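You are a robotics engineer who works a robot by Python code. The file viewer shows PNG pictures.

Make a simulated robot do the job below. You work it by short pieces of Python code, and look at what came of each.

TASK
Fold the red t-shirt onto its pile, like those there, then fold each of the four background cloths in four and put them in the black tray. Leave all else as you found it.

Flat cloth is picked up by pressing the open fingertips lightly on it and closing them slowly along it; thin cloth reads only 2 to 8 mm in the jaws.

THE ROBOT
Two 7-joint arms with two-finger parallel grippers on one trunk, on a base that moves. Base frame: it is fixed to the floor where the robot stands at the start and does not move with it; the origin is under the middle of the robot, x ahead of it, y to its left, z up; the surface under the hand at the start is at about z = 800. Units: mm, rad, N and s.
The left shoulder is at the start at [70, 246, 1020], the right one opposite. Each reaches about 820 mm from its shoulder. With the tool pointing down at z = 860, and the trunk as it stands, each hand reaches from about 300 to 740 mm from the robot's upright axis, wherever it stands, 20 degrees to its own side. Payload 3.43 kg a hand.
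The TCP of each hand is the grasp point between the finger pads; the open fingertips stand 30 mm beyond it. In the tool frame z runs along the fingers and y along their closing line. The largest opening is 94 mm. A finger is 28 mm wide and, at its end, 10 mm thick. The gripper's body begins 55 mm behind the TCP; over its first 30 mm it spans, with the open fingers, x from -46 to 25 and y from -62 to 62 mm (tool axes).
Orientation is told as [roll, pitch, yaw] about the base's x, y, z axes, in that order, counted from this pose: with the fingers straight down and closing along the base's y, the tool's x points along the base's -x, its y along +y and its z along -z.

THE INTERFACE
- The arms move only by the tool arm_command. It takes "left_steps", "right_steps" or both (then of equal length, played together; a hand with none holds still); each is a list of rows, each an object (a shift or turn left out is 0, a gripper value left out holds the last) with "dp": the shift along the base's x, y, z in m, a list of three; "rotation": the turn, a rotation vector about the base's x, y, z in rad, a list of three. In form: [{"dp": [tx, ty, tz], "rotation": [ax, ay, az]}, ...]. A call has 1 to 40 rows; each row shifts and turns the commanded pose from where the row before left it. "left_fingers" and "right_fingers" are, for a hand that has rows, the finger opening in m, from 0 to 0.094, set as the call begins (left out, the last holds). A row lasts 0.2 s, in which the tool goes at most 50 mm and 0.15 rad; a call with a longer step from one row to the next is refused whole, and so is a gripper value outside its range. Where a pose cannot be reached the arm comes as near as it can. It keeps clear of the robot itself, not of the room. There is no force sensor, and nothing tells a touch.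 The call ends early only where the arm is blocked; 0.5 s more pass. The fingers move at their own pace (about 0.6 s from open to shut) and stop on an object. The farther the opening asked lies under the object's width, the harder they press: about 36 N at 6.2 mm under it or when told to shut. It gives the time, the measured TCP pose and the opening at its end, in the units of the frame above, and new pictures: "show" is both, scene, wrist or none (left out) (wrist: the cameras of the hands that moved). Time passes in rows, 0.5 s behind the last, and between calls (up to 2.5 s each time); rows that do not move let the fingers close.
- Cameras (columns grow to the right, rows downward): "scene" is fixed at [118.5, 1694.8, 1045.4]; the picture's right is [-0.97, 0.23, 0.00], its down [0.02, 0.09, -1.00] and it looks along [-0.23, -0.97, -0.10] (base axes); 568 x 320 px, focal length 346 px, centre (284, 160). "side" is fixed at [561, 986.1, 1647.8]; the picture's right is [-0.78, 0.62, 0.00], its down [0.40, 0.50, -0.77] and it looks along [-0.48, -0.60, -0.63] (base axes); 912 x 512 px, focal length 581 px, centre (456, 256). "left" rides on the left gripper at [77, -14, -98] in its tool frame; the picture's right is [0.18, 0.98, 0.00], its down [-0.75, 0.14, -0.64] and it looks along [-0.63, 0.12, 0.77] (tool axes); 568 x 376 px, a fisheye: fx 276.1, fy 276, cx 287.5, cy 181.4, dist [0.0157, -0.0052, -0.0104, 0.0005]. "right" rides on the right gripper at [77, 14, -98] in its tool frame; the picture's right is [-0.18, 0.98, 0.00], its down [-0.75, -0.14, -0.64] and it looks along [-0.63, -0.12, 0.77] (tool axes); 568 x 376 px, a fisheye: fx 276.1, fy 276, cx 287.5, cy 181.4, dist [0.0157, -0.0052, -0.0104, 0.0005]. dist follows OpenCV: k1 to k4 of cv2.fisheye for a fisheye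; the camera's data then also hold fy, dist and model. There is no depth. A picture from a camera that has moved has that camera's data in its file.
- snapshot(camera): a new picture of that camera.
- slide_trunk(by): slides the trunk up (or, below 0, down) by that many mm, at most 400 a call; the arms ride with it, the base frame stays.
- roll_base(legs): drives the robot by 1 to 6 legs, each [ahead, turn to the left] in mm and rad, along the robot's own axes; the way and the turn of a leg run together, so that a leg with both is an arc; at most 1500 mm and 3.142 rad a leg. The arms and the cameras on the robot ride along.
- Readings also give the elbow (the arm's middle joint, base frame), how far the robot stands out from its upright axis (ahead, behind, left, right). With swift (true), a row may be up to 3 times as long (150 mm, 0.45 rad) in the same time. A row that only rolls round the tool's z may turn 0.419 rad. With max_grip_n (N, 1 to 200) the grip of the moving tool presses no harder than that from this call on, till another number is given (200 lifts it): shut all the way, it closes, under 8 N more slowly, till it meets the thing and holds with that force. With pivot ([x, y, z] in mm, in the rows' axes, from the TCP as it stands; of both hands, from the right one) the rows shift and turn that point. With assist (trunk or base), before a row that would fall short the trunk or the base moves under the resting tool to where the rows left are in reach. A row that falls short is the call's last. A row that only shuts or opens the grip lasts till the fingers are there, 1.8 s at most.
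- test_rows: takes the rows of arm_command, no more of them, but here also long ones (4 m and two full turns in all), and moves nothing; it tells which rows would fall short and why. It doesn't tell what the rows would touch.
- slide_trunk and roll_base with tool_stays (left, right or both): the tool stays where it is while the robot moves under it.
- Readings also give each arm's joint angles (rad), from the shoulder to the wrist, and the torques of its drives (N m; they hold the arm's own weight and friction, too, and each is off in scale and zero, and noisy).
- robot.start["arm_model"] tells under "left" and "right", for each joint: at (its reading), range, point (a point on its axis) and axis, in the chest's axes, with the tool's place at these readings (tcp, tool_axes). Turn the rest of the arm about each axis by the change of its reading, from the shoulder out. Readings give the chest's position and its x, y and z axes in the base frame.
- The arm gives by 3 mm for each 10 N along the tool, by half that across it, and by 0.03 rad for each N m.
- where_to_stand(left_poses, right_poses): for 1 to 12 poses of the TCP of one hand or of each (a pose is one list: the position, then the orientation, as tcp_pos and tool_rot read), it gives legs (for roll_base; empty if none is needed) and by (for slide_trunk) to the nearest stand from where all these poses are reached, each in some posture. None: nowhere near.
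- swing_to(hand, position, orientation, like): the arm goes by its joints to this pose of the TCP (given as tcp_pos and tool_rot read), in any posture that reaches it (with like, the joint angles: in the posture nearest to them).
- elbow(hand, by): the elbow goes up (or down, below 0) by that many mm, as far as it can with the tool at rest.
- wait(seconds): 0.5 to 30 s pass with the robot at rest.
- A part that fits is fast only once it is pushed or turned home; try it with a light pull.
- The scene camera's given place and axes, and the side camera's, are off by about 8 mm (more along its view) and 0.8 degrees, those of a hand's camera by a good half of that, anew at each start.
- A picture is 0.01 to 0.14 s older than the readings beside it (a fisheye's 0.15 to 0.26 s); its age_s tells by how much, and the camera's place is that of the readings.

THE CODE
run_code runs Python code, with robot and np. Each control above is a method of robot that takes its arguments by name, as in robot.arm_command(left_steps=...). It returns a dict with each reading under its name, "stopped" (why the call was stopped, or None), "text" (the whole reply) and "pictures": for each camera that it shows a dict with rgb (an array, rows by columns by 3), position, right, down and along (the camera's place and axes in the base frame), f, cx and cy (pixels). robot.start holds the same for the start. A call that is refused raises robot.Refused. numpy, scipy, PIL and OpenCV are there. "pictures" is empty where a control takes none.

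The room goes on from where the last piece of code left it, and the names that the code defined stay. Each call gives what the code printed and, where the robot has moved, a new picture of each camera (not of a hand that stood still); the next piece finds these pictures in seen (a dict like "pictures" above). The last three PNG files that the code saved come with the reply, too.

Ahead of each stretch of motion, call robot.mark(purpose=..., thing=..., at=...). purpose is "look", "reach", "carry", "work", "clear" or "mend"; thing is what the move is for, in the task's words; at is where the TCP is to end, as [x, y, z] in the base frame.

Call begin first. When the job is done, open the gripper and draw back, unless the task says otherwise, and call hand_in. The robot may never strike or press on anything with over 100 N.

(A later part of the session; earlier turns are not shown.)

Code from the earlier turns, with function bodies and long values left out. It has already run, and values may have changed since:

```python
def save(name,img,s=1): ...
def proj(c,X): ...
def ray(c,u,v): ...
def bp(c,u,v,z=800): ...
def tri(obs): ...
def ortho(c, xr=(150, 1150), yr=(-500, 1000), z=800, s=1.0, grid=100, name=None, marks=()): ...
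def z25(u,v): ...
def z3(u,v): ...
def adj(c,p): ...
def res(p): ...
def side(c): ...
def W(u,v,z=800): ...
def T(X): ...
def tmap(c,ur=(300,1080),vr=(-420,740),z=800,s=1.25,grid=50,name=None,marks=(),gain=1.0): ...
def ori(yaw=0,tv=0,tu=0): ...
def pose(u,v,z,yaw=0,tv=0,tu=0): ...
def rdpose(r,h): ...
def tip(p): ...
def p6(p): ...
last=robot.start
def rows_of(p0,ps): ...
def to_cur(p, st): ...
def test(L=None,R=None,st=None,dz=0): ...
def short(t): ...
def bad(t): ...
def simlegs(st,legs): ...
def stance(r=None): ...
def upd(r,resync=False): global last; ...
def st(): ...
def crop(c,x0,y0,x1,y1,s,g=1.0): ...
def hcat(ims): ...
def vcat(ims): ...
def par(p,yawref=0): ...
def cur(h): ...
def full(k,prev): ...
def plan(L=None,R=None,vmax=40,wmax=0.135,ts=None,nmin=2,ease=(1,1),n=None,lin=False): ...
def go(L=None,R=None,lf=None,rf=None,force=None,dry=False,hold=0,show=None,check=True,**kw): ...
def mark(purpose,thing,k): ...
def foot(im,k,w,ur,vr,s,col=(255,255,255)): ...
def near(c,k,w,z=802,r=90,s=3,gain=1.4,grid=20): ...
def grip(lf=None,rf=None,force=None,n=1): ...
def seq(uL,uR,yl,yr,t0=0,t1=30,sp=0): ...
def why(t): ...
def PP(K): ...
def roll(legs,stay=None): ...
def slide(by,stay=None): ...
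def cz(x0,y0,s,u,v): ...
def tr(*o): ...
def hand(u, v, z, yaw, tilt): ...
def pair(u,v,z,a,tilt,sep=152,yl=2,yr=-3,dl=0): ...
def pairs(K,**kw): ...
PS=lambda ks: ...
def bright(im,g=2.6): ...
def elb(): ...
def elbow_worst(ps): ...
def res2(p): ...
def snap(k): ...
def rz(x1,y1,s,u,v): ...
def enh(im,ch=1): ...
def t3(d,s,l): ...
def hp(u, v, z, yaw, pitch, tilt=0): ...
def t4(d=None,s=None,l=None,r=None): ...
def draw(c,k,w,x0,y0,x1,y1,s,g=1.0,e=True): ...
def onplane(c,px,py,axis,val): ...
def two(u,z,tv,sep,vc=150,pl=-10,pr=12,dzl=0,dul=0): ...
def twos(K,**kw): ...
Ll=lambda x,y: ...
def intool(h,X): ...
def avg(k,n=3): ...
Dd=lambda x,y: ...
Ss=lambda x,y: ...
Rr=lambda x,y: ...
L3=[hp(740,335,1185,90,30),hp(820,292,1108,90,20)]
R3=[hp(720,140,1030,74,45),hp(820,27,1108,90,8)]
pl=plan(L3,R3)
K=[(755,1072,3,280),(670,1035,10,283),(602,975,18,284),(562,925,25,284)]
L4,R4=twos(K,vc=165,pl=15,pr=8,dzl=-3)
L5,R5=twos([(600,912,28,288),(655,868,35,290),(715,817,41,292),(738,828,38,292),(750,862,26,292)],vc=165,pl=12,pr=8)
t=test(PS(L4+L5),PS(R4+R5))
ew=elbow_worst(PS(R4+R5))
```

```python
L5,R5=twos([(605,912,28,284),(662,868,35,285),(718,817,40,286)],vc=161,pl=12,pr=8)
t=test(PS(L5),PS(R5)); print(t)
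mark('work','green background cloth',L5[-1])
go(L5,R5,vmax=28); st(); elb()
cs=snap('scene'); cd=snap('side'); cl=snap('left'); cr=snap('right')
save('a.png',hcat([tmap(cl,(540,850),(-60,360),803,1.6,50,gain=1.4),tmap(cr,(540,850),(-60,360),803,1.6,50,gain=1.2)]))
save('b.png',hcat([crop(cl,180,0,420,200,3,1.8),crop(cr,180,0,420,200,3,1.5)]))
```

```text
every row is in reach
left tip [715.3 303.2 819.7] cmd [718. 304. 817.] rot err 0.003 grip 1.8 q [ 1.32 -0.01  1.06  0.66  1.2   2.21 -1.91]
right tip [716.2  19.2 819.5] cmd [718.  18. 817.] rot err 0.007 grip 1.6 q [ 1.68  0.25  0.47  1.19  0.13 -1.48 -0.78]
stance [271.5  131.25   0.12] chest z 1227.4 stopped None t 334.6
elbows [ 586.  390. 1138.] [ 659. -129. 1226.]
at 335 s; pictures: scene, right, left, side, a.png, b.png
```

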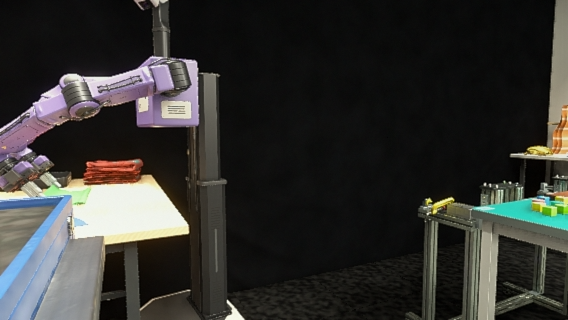

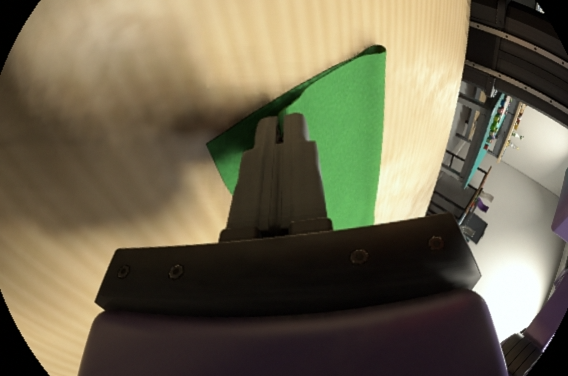

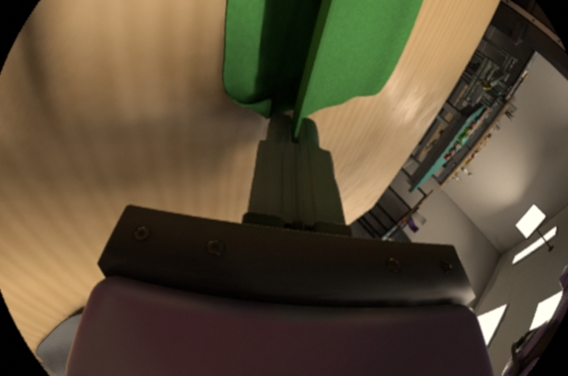

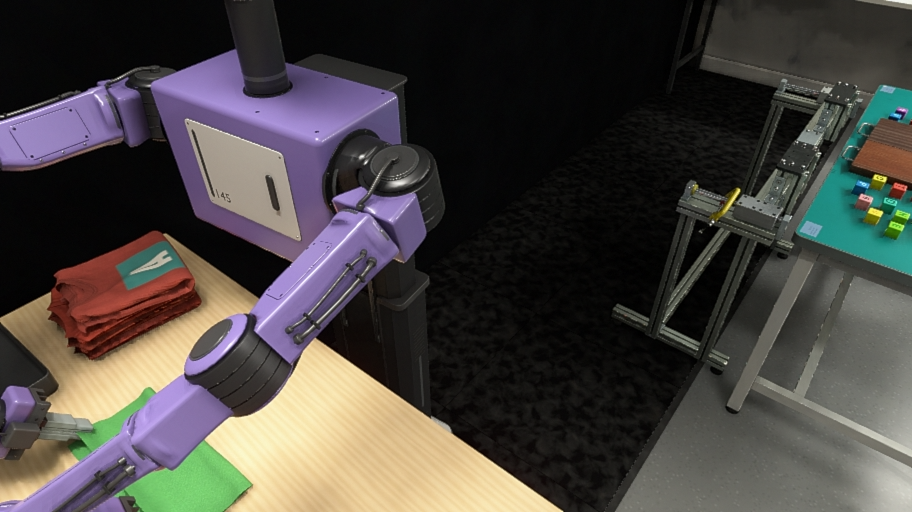

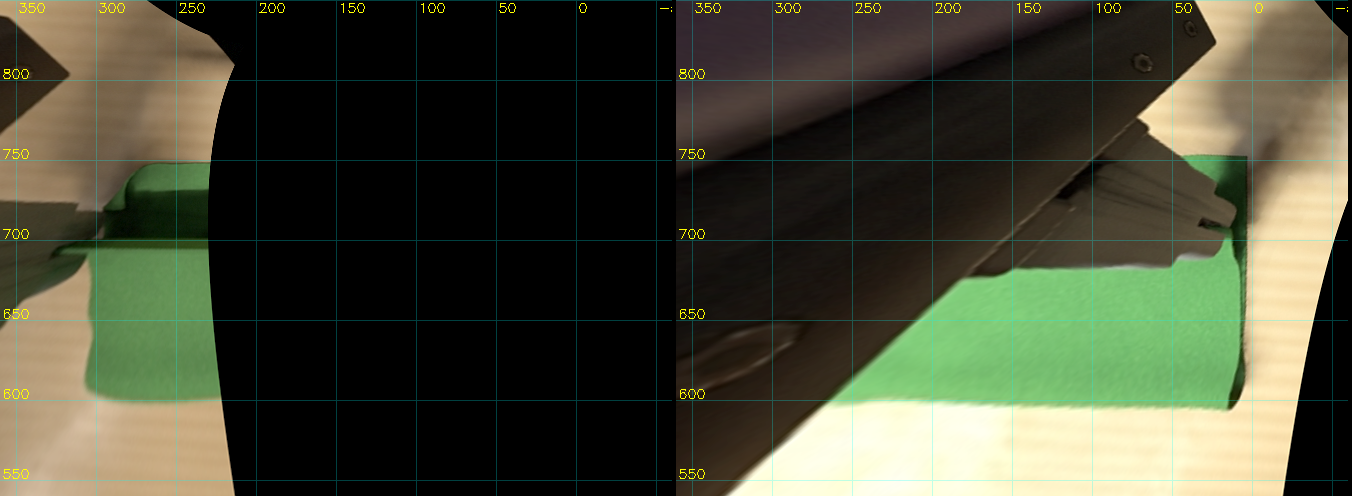

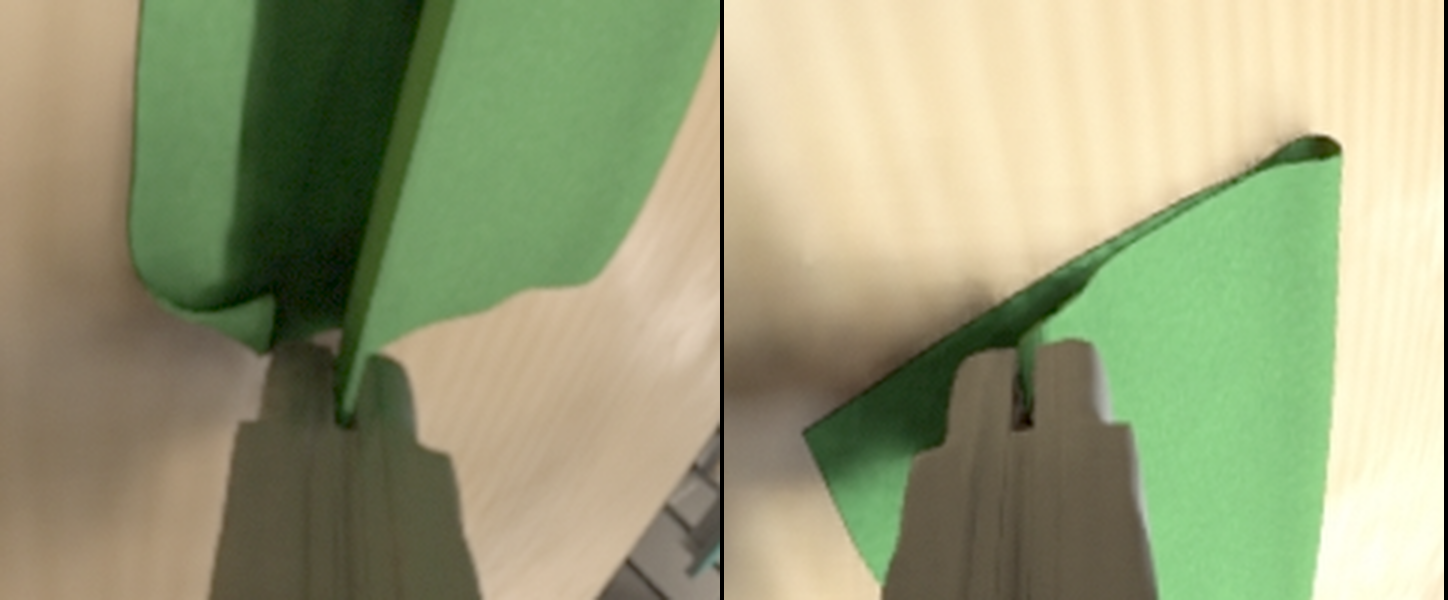

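```python
La,Ra=twos([(730,816,39,287)],vc=158,pl=12,pr=8,dul=-2)
L6,R6=twos([(742,826,36,288),(755,862,24,290)],vc=158,pl=12,pr=8,dul=-2)
L7=[hp(715,390,930,90,5,10),hp(650,480,950,86,0,0),hp(635,530,950,82,0,0)]
R7=[hp(740,60,900,60,5,12),hp(705,120,895,20,0,3),hp(683,153,868,0,0)]
t=test(PS(La+L6+L7),PS(Ra+R6+R7)); print(t)
if 'fall short' not in t:
    go(La,Ra,vmax=12)
    mark('clear','green background cloth',L6[-1])
    grip(16,16)
    go(L6,R6,vmax=25,ease=(1,0))
    mark('reach','green background cloth',R7[-1])
    go(L7,R7,lf=70,rf=88,vmax=45,ease=(0,1))
    st(); elb()
    cs=snap('scene'); cd=snap('side'); cl=snap('left'); cr=snap('right')
    save('a.png',hcat([tmap(cd,(540,850),(-60,360),803,1.6,50,gain=1.0),tmap(cr,(540,850),(-60,360),803,1.6,50,gain=1.2)]))
    save('b.png',hcat([crop(cd,0,300,300,512,3),crop(cs,10,130,130,230,6)]))
```

```text
every row is in reach
left tip [635.7 530.7 953.4] cmd [635. 530. 950.] rot err 0.005 grip 70.2 q [ 1.7   1.46  1.26  2.11  0.98  1.7  -1.69]
right tip [681.8 154.1 867.8] cmd [683. 153. 868.] rot err 0.004 grip 88.2 q [ 2.13 -0.09  0.59  1.83 -0.75 -0.67  1.54]
stance [271.5  131.25   0.12] chest z 1229.1 stopped None t 341.5
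elbows [ 338.  674. 1225.] [ 617.  -33. 1356.]
at 342 s; pictures: scene, right, left, side, a.png, b.png
```

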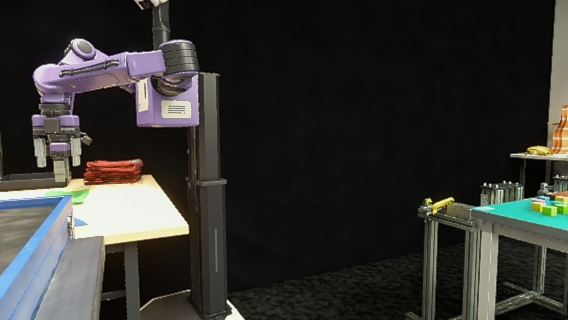

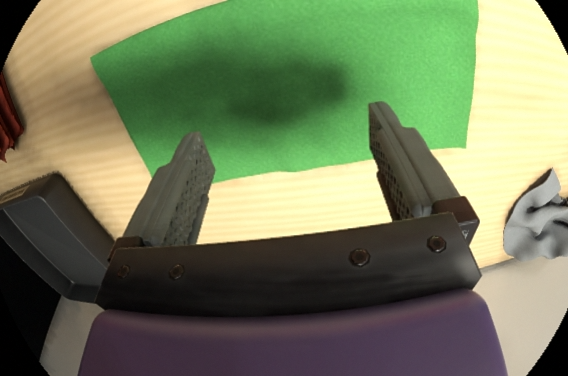

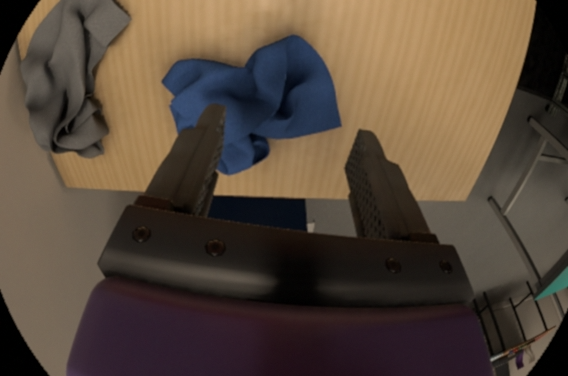

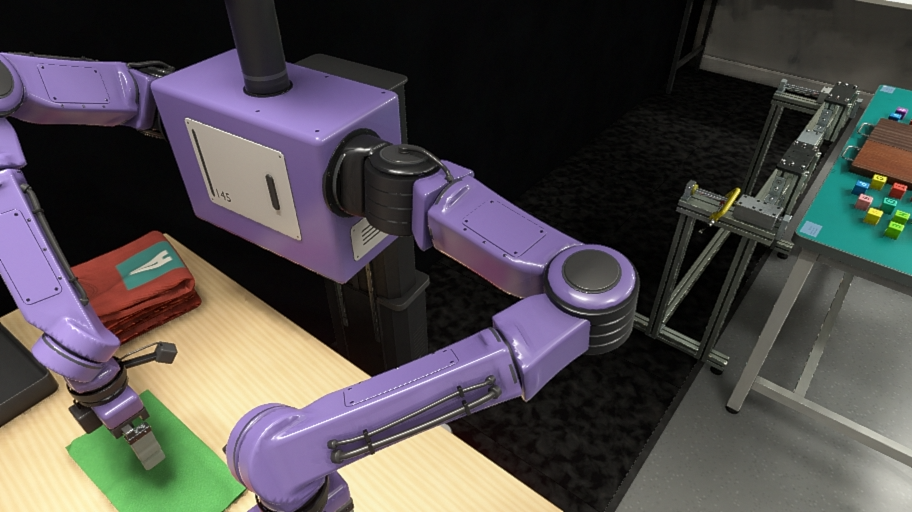

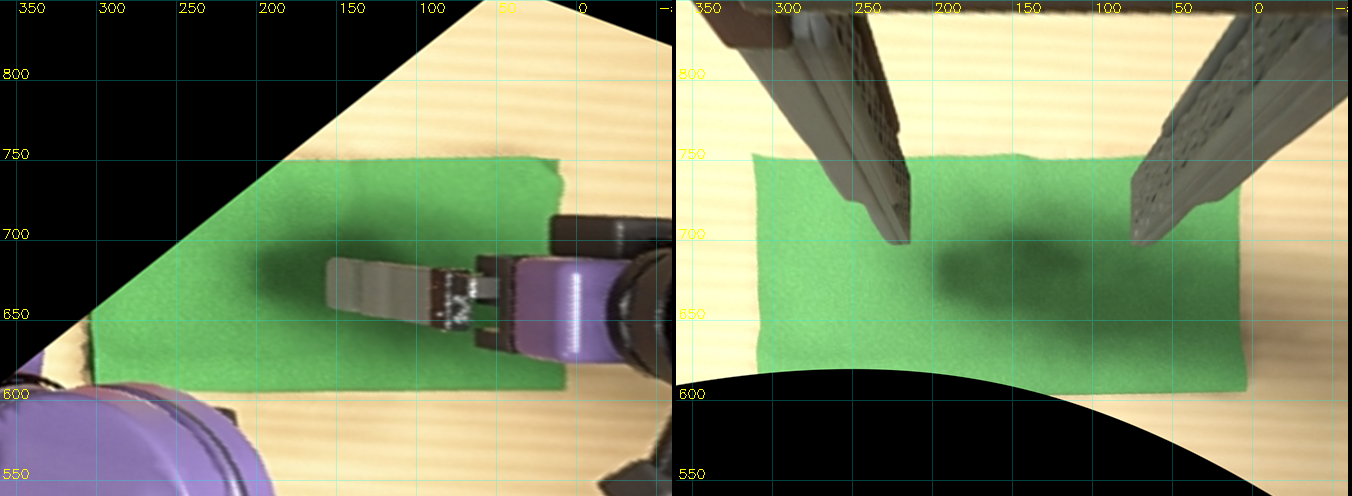

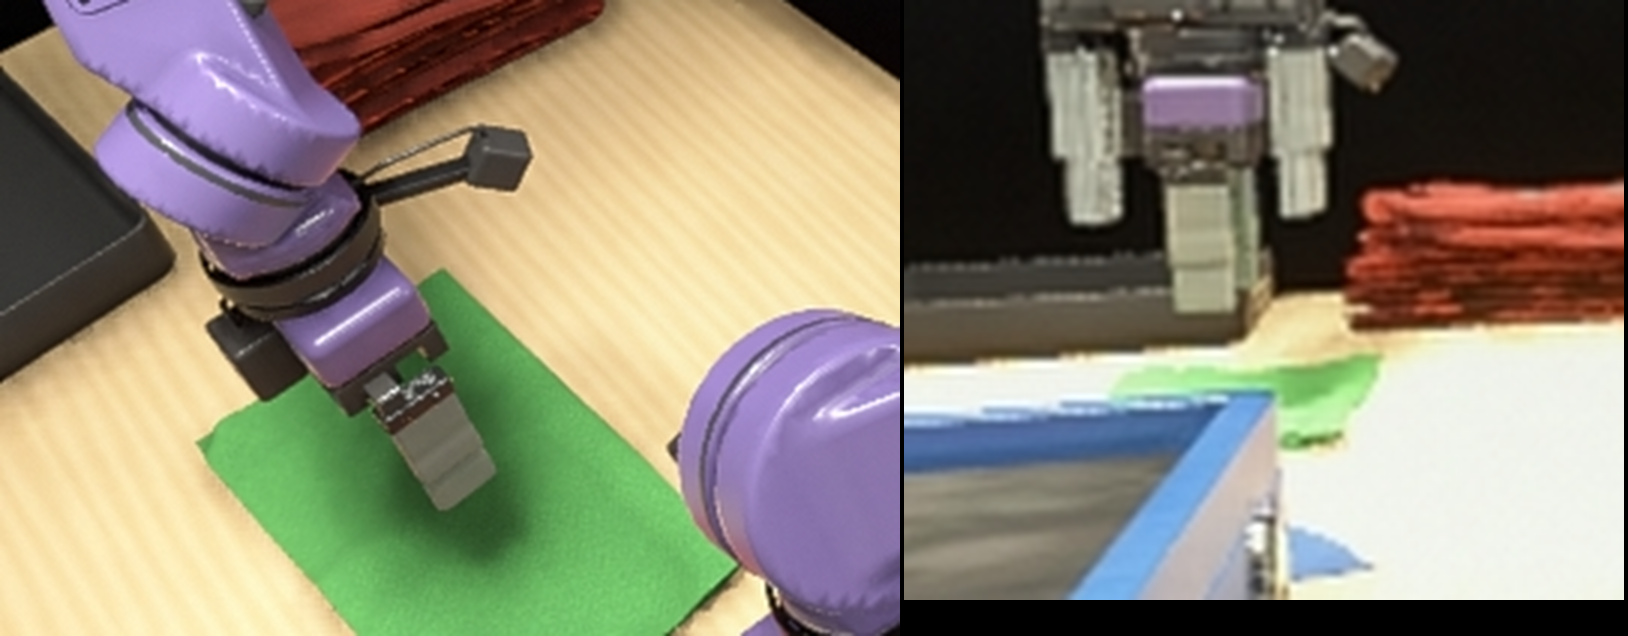

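```python
k=hp(684,159,798,0,0)
mark('reach','green background cloth',k)
go(None,[hp(685,158,825,0,0),k],vmax=22); st()
mark('work','green background cloth',k)
grip(None,0,7.5); print(last['right_grip_width'],last['clock'])
cs=snap('scene'); cd=snap('side'); cr=snap('right')
save('a.png',hcat([tmap(cd,(540,850),(-60,360),803,1.6,50,gain=1.0),tmap(cr,(540,850),(-60,360),803,1.6,50,gain=1.2)]))
save('b.png',hcat([crop(cd,50,370,260,512,4.5),crop(cs,10,160,110,220,6)]))
```

```text
left tip [635.1 530.9 954.8] cmd [635. 530. 950.] rot err 0.005 grip 70.2 q [ 1.7   1.46  1.26  2.11  0.98  1.7  -1.69]
right tip [683.5 161.2 802.9] cmd [684. 159. 798.] rot err 0.004 grip 88.2 q [ 1.95 -0.19  0.5   1.68 -0.82 -0.56  1.54]
stance [271.5  131.25   0.12] chest z 1228.9 stopped None t 343.1
15.1 349.2
at 349 s; pictures: scene, right, side, a.png, b.png
```

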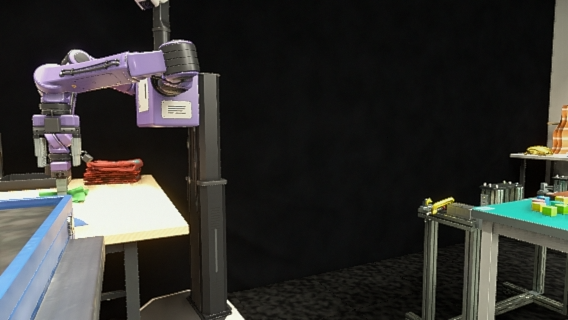

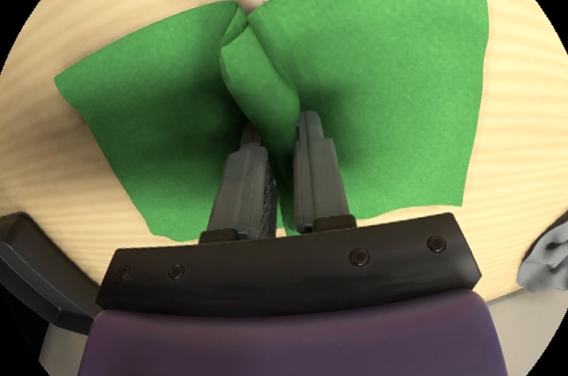

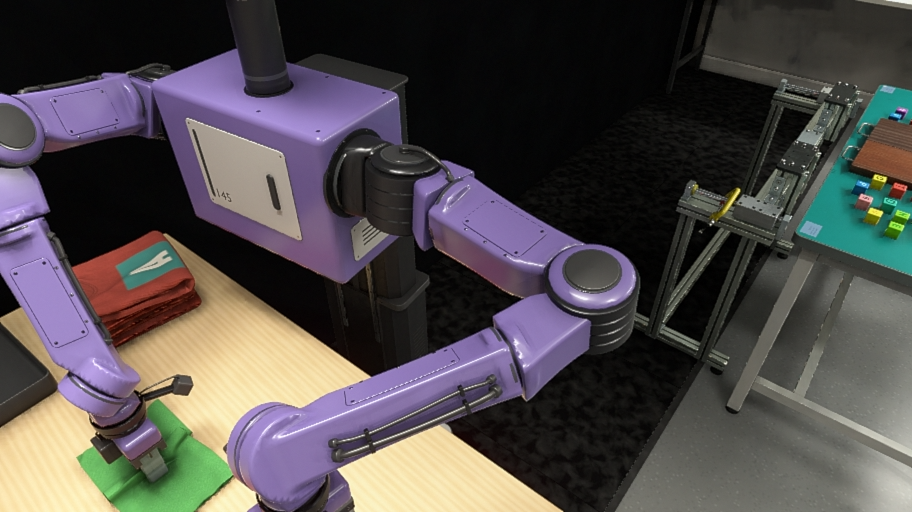

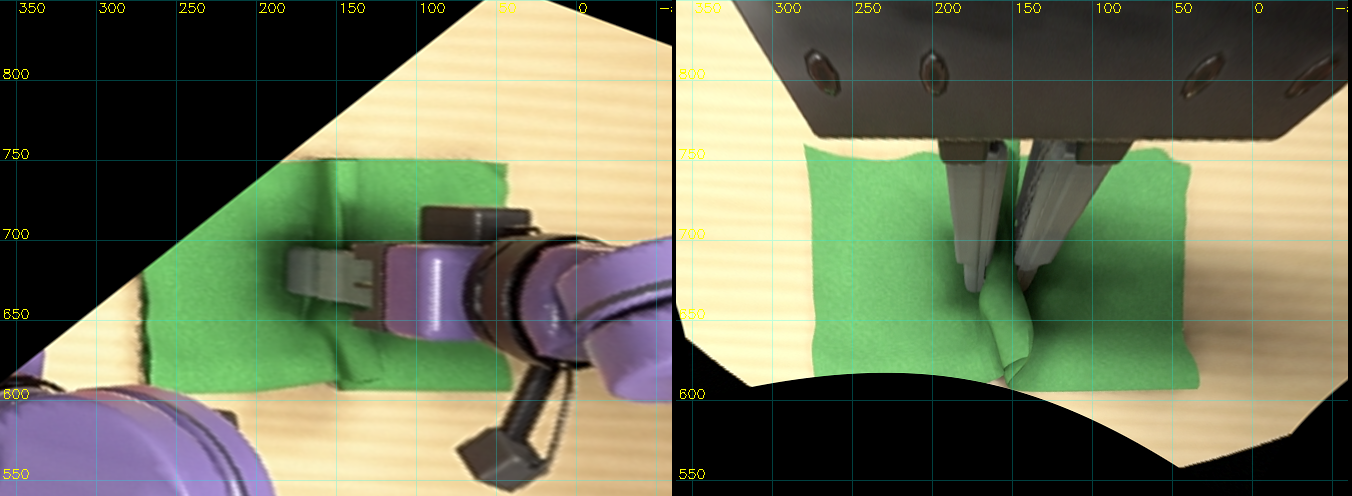

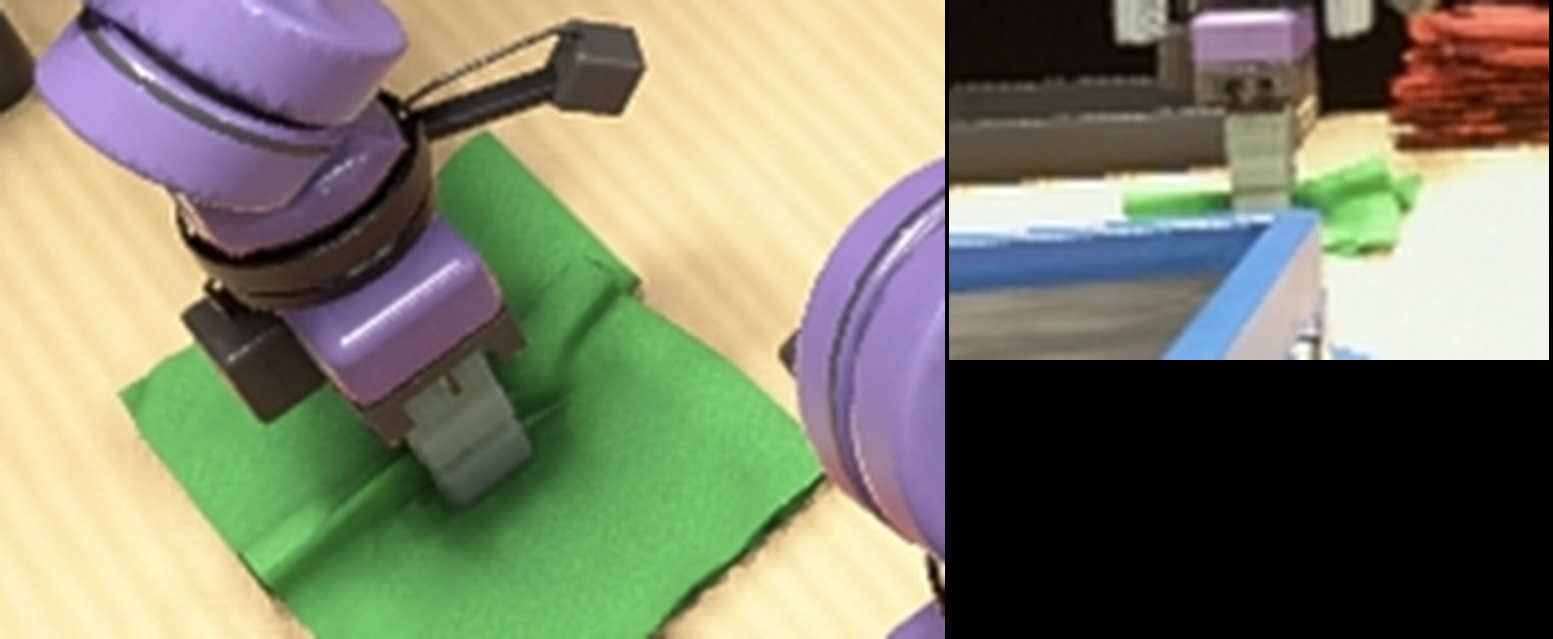

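```python
cr=avg('right'); cd=avg('side')
save('a.png',enh(crop(cr,190,0,350,240,4)))
save('b.png',enh(crop(cd,90,410,210,512,9)))
print(onplane(cs,40.2,192.2,1,160))
```

```text
[746.7 160.  827.4]
at 349 s; pictures: a.png, b.png
```

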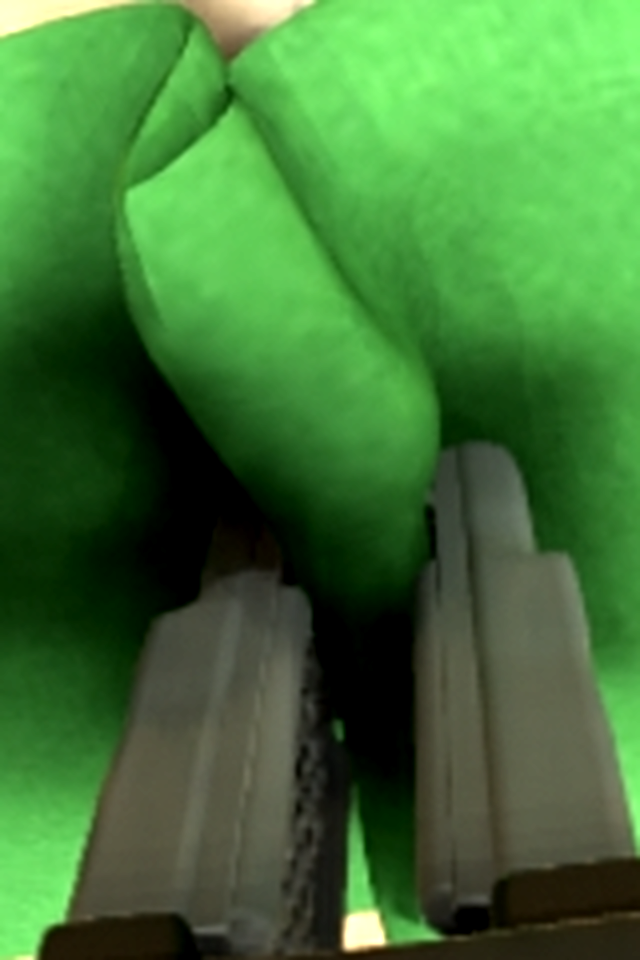

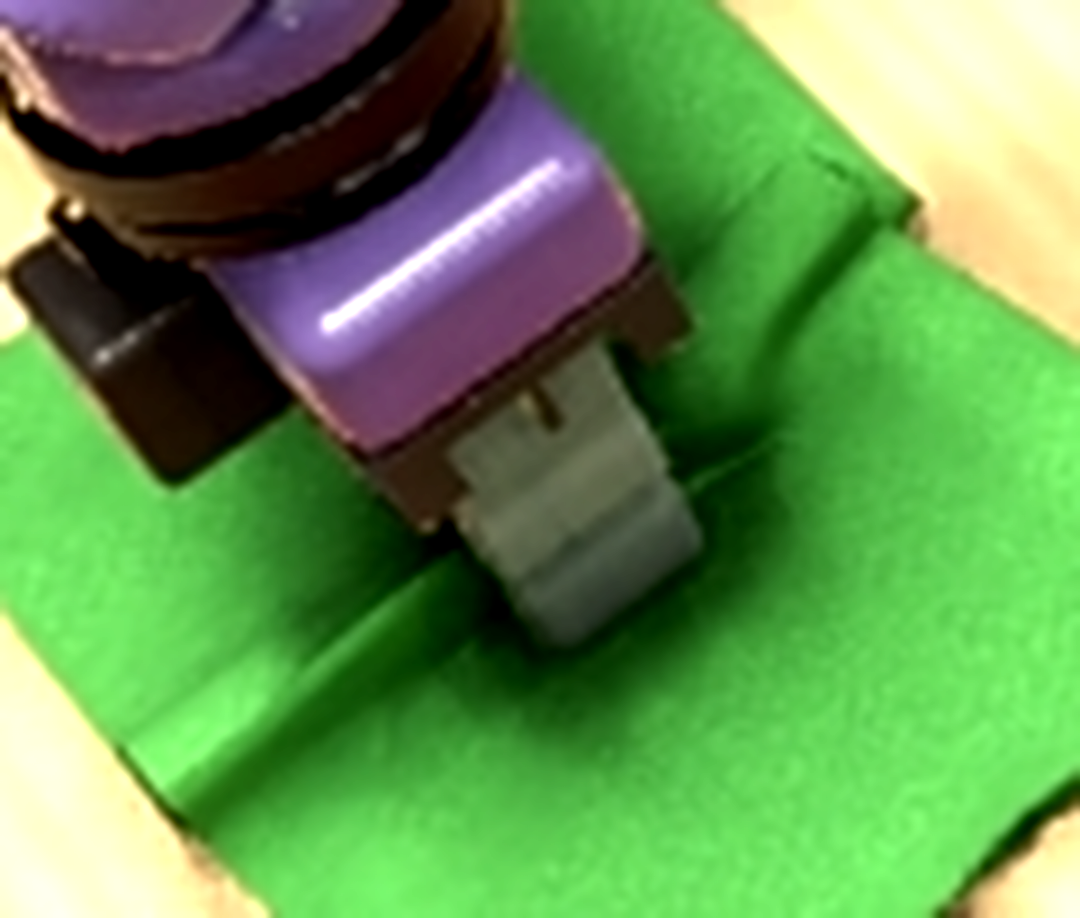

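```python
R8=[hp(684,159,845,0,0),hp(740,120,938,0,0)]
R9=[hp(815,20,932,0,0),hp(826,-60,915,0,0),hp(826,-125,895,0,0),hp(826,-200,872,0,0),hp(826,-245,856,0,0,5),hp(826,-272,838,0,0,14),hp(826,-280,826,0,0,22)]
print(test(None,PS(R8+R9)),[elbow_worst(PS([k])) for k in R8+R9])
grip(None,0,40,n=3); print(last['right_grip_width'])
mark('carry','green background cloth',R9[-1])
go(None,R8,vmax=28)
st(); elb()
cs=snap('scene'); cd=snap('side'); cr=snap('right')
save('b.png',hcat([crop(cd,0,330,200,512,4),crop(cs,10,130,90,210,9)]))
```

```text
every row is in reach [-168, -199, -248, -290, -318, -339, -349, -350, -345]
4.3
left tip [635.5 530.5 953.9] cmd [635. 530. 950.] rot err 0.005 grip 70.2 q [ 1.7   1.46  1.27  2.11  0.98  1.7  -1.69]
right tip [739.2 120.4 939.8] cmd [740. 120. 938.] rot err 0.004 grip 4.1 q [ 2.22  0.13  0.63  1.78 -0.61 -0.91  1.37]
stance [271.5  131.25   0.12] chest z 1227.6 stopped None t 352.2
elbows [ 336.  676. 1223.] [ 616.  -96. 1380.]
at 353 s; pictures: scene, right, side, b.png
```

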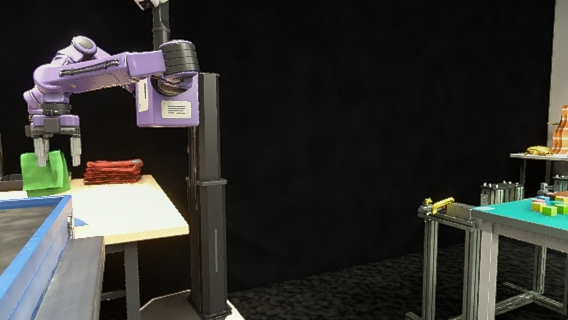

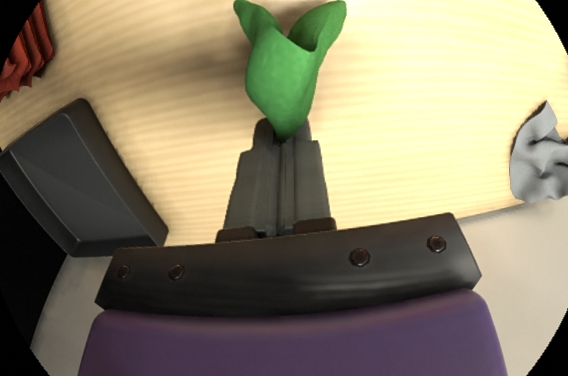

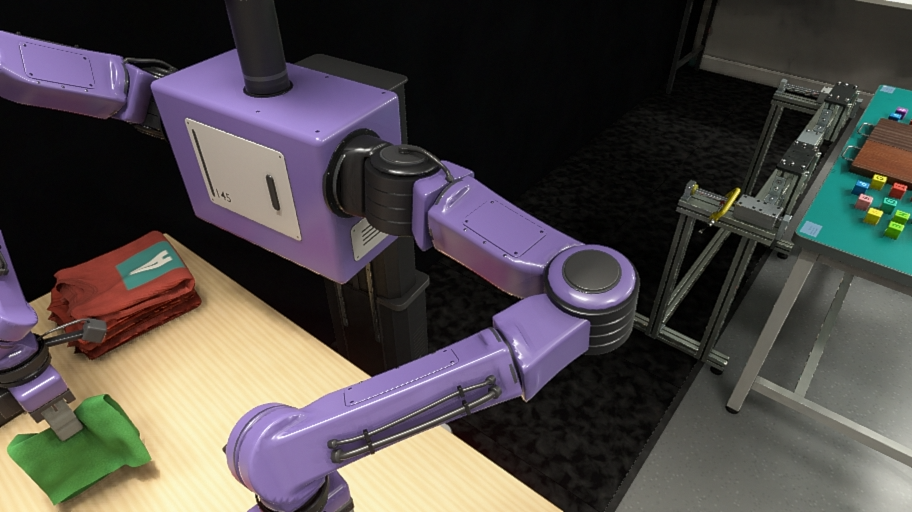

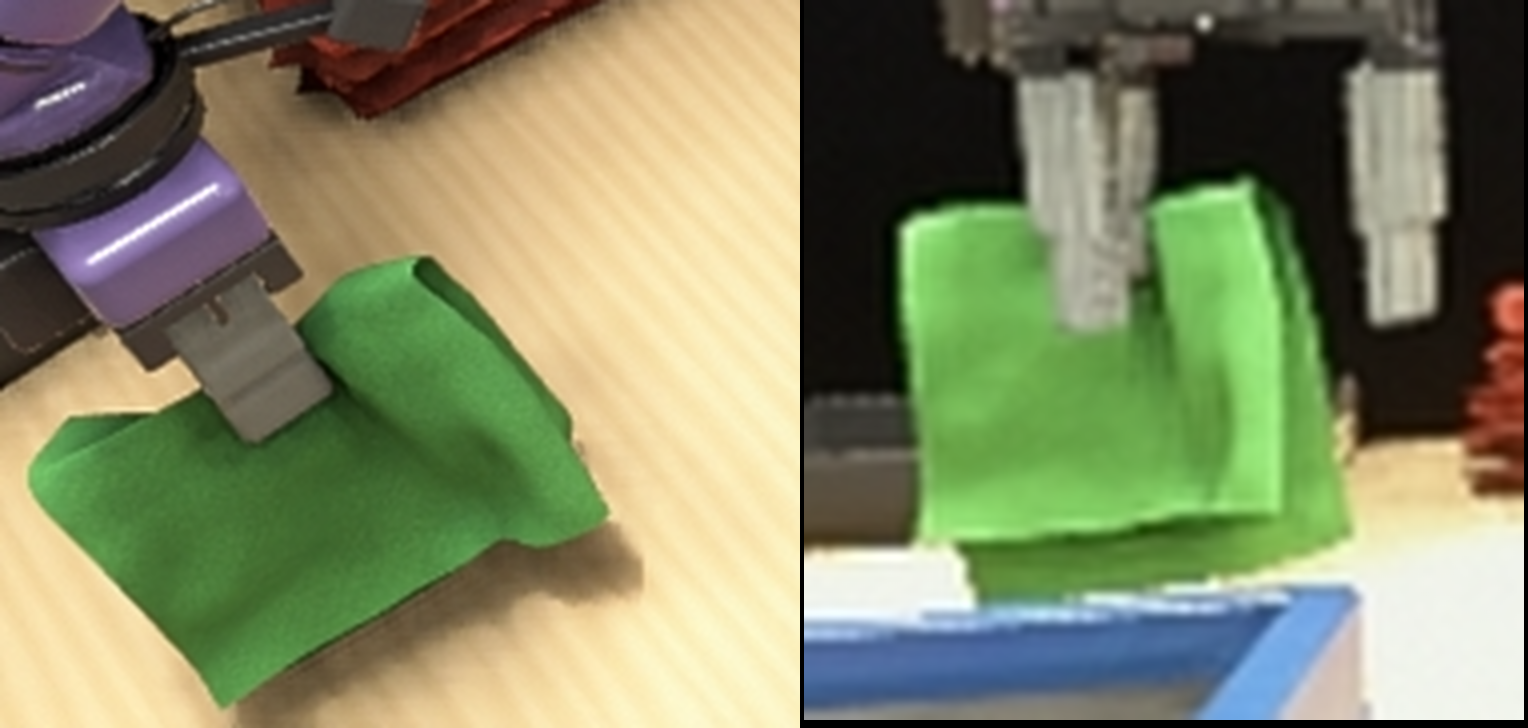

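```python
print(tr((cd,cz(0,330,4,222,707)),(cs,cz(10,130,9,116,541))),tr((cd,cz(0,330,4,608,515)),(cs,cz(10,130,9,478,512))),tr((cr,(236,3)),(cs,cz(10,130,9,546,540))))
R9=[hp(815,20,938,0,0),hp(826,-60,918,0,0),hp(826,-125,897,0,0),hp(826,-200,872,0,0),hp(826,-250,856,0,0,5),hp(826,-280,840,0,0,14),hp(826,-288,826,0,0,22)]
ew=elbow_worst(PS(R9)); print(ew)
if ew>-366:
    go(None,R9,vmax=28); st(); elb()
    cr=avg('right')
    save('a.png',crop(cr,100,0,568,260,2.5,2.0))
    save('b.png',tmap(cr,(680,980),(-380,-80),812,2.5,50,gain=2.0))
```

```text
(array([803.1, 131.4, 836.4]), array([0.3, 0.3])) (array([677.3, 175.8, 844.7]), array([0.7, 0.7])) (array([664.3,  90.7, 819.2]), array([0.4, 0.4]))
-352
left tip [635.3 530.5 953.6] cmd [635. 530. 950.] rot err 0.005 grip 70.2 q [ 1.7   1.46  1.27  2.11  0.98  1.7  -1.69]
right tip [ 824.2 -286.9  827.6] cmd [ 826. -288.  826.] rot err 0.004 grip 4.0 q [ 1.72  1.07  0.64  1.11 -0.28 -1.15 -0.02]
stance [271.5  131.25   0.12] chest z 1226.7 stopped None t 358.7
elbows [ 337.  672. 1222.] [ 552. -330. 1226.]
at 359 s; pictures: scene, right, side, a.png, b.png
```

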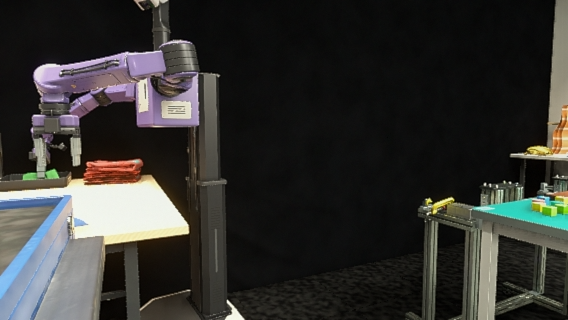

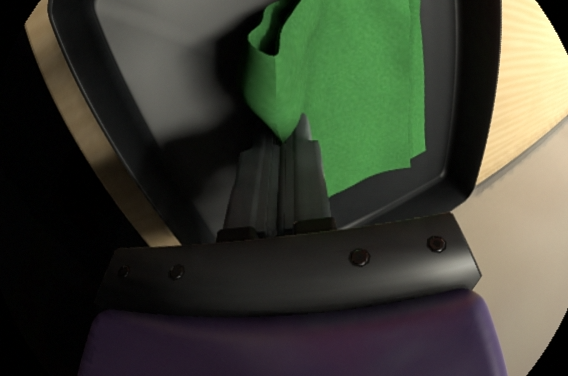

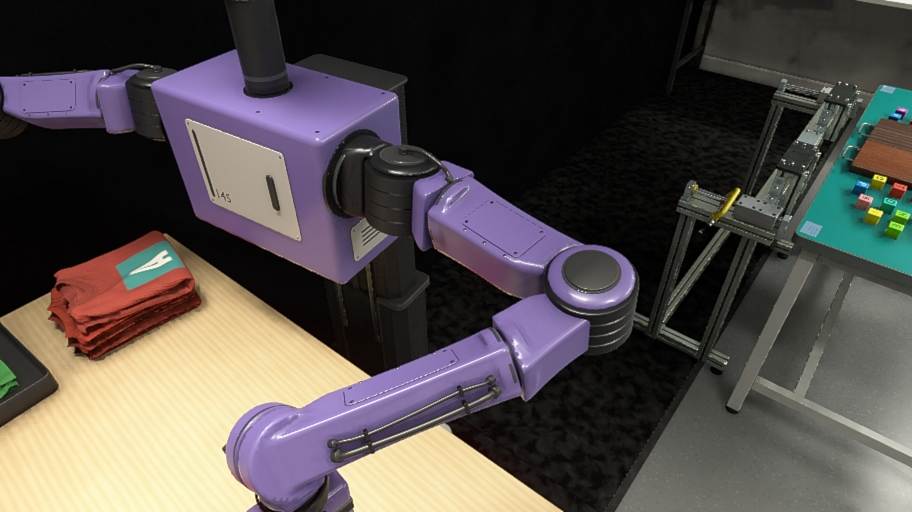

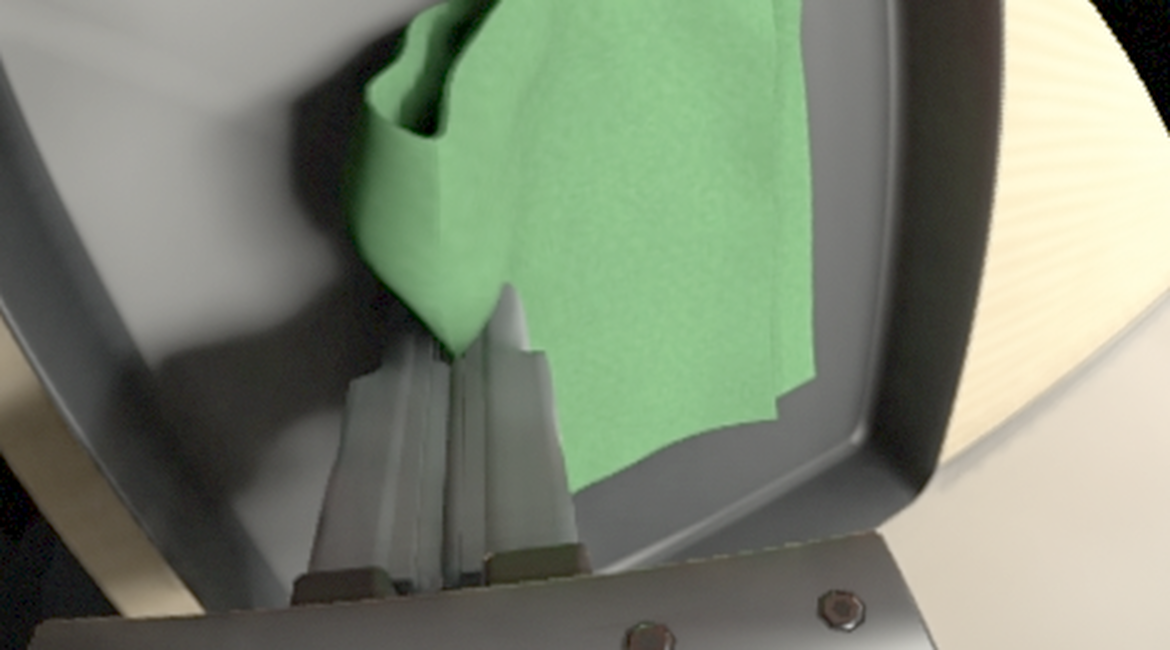

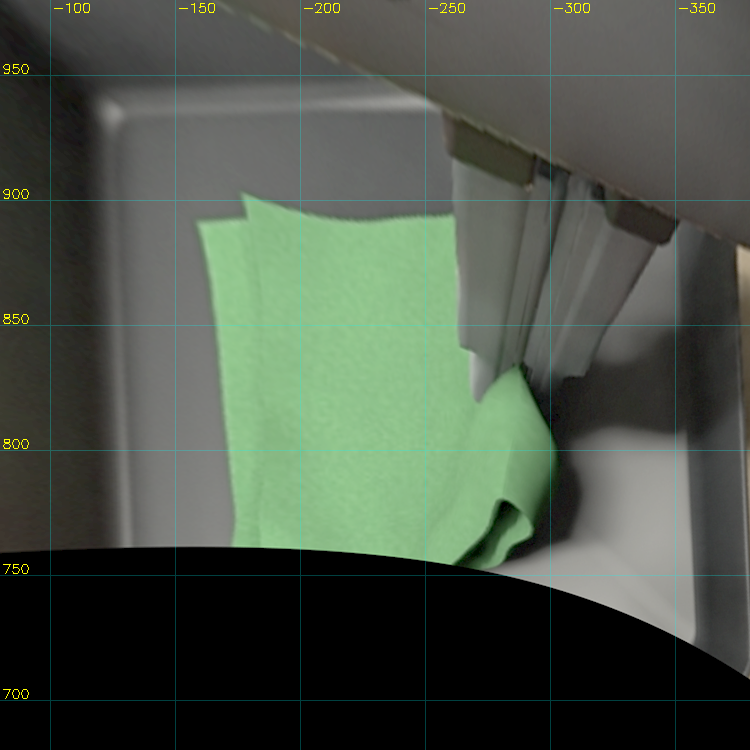

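```python
Rk=[hp(826,-300,834,0,0,17),hp(826,-316,858,0,0,9),hp(822,-300,900,0,0,0),hp(800,-225,945,0,0,-8)]
ew=elbow_worst(PS(Rk)); print(ew)
if ew>-368:
    mark('clear','green background cloth',Rk[-1])
    grip(None,18)
    go(None,Rk,vmax=22); st(); elb()
    cr=avg('right')
    save('a.png',crop(cr,100,0,468,260,3,2.0))
    save('b.png',tmap(cr,(680,980),(-380,-80),812,2.5,50,gain=2.0))
```

```text
-362
left tip [635.4 530.5 953.7] cmd [635. 530. 950.] rot err 0.007 grip 70.2 q [ 1.7   1.46  1.27  2.11  0.98  1.7  -1.69]
right tip [ 800.4 -223.3  946.7] cmd [ 800. -225.  945.] rot err 0.005 grip 18.0 q [ 2.41  0.88  0.25  1.76 -0.91 -1.2   0.91]
stance [271.5  131.25   0.12] chest z 1226.5 stopped None t 362.1
elbows [ 337.  672. 1222.] [ 545. -305. 1347.]
at 362 s; pictures: scene, right, side, a.png, b.png
```

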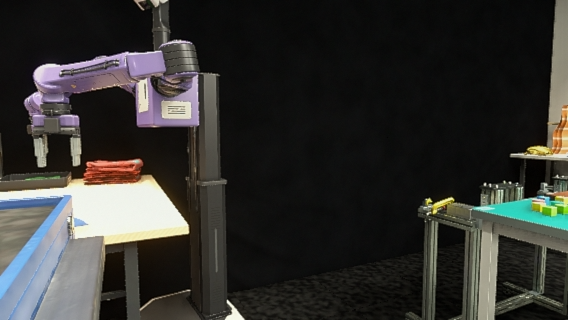

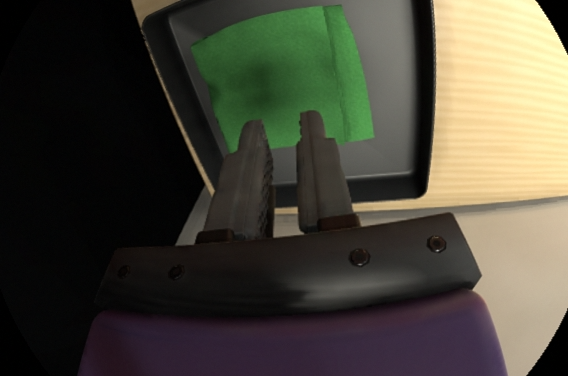

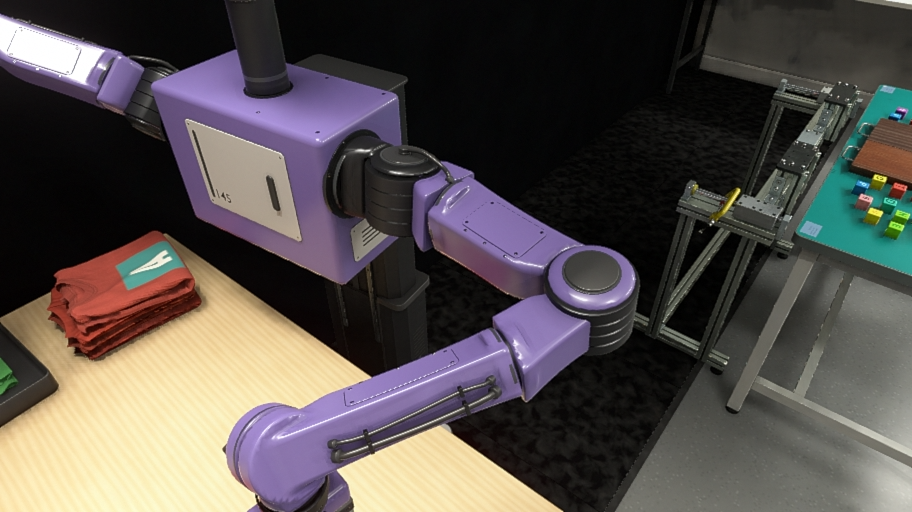

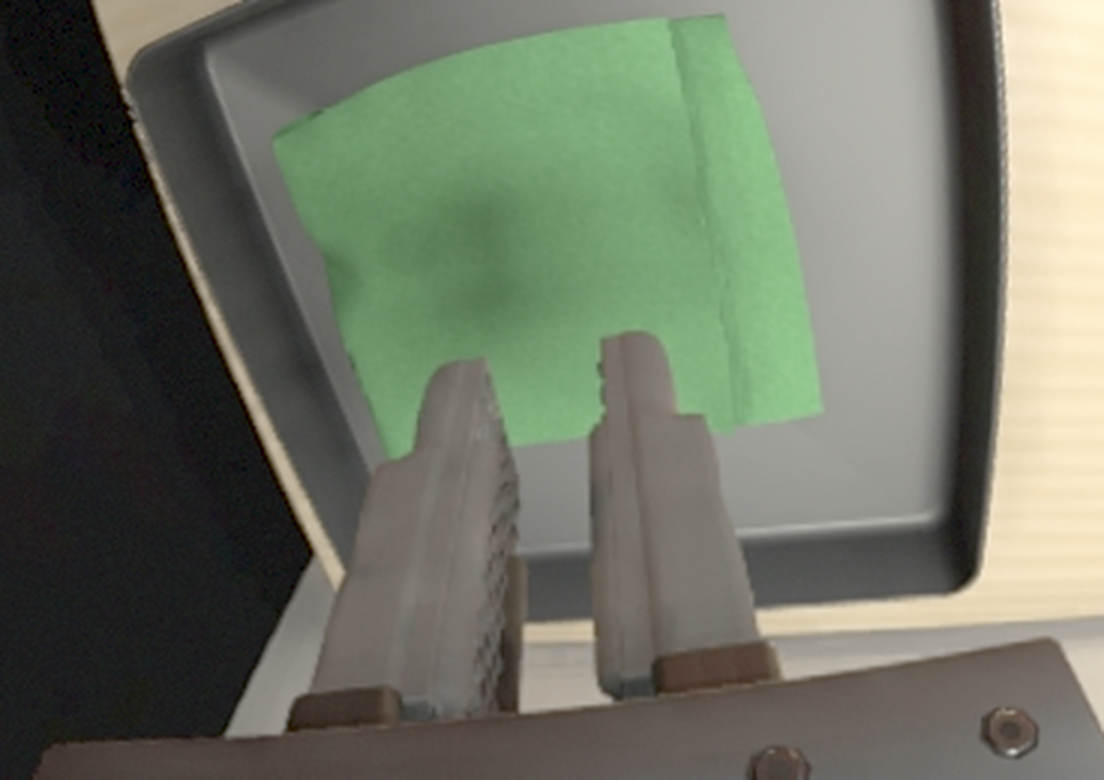

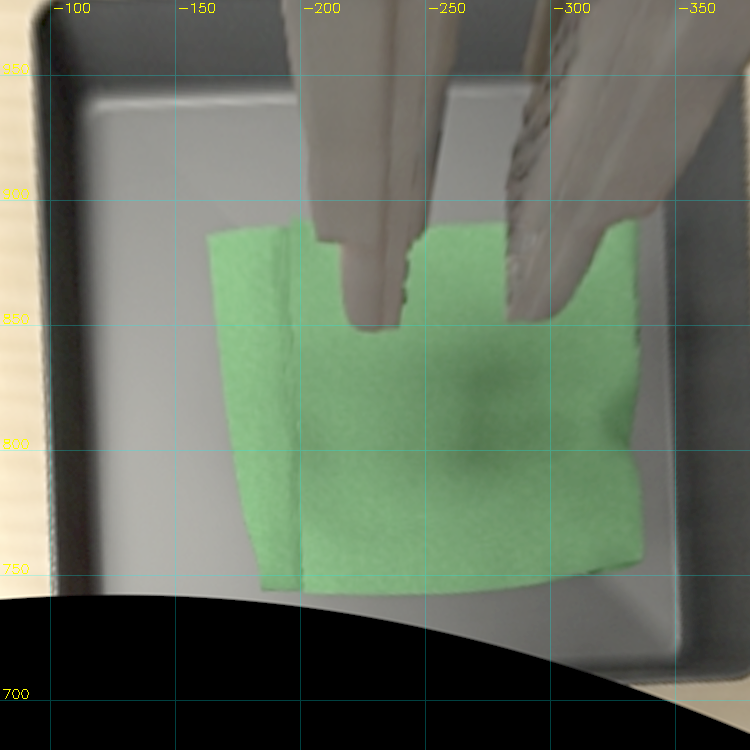

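```python
cl=avg('left')
kL=hp(648,546,805,80,0)
save('a.png',hcat([near(cl,kL,70,812,130,3,1.8),crop(cl,140,20,360,190,3.5,2.0)]))
Rk=[hp(760,-90,1010,35,25),hp(700,40,1020,80,80),hp(690,110,1010,90,108)]
Lk=[hp(650,520,950,85,0),hp(680,400,1200,100,0),hp(700,290,1370,110,0)]
print(test(PS([kL]+Lk),PS(Rk[:1]+Rk)),[elbow_worst(PS([k])) for k in Rk])
```

```text
every row is in reach [-384, -385, -330]
at 362 s; pictures: scene, side, a.png
```

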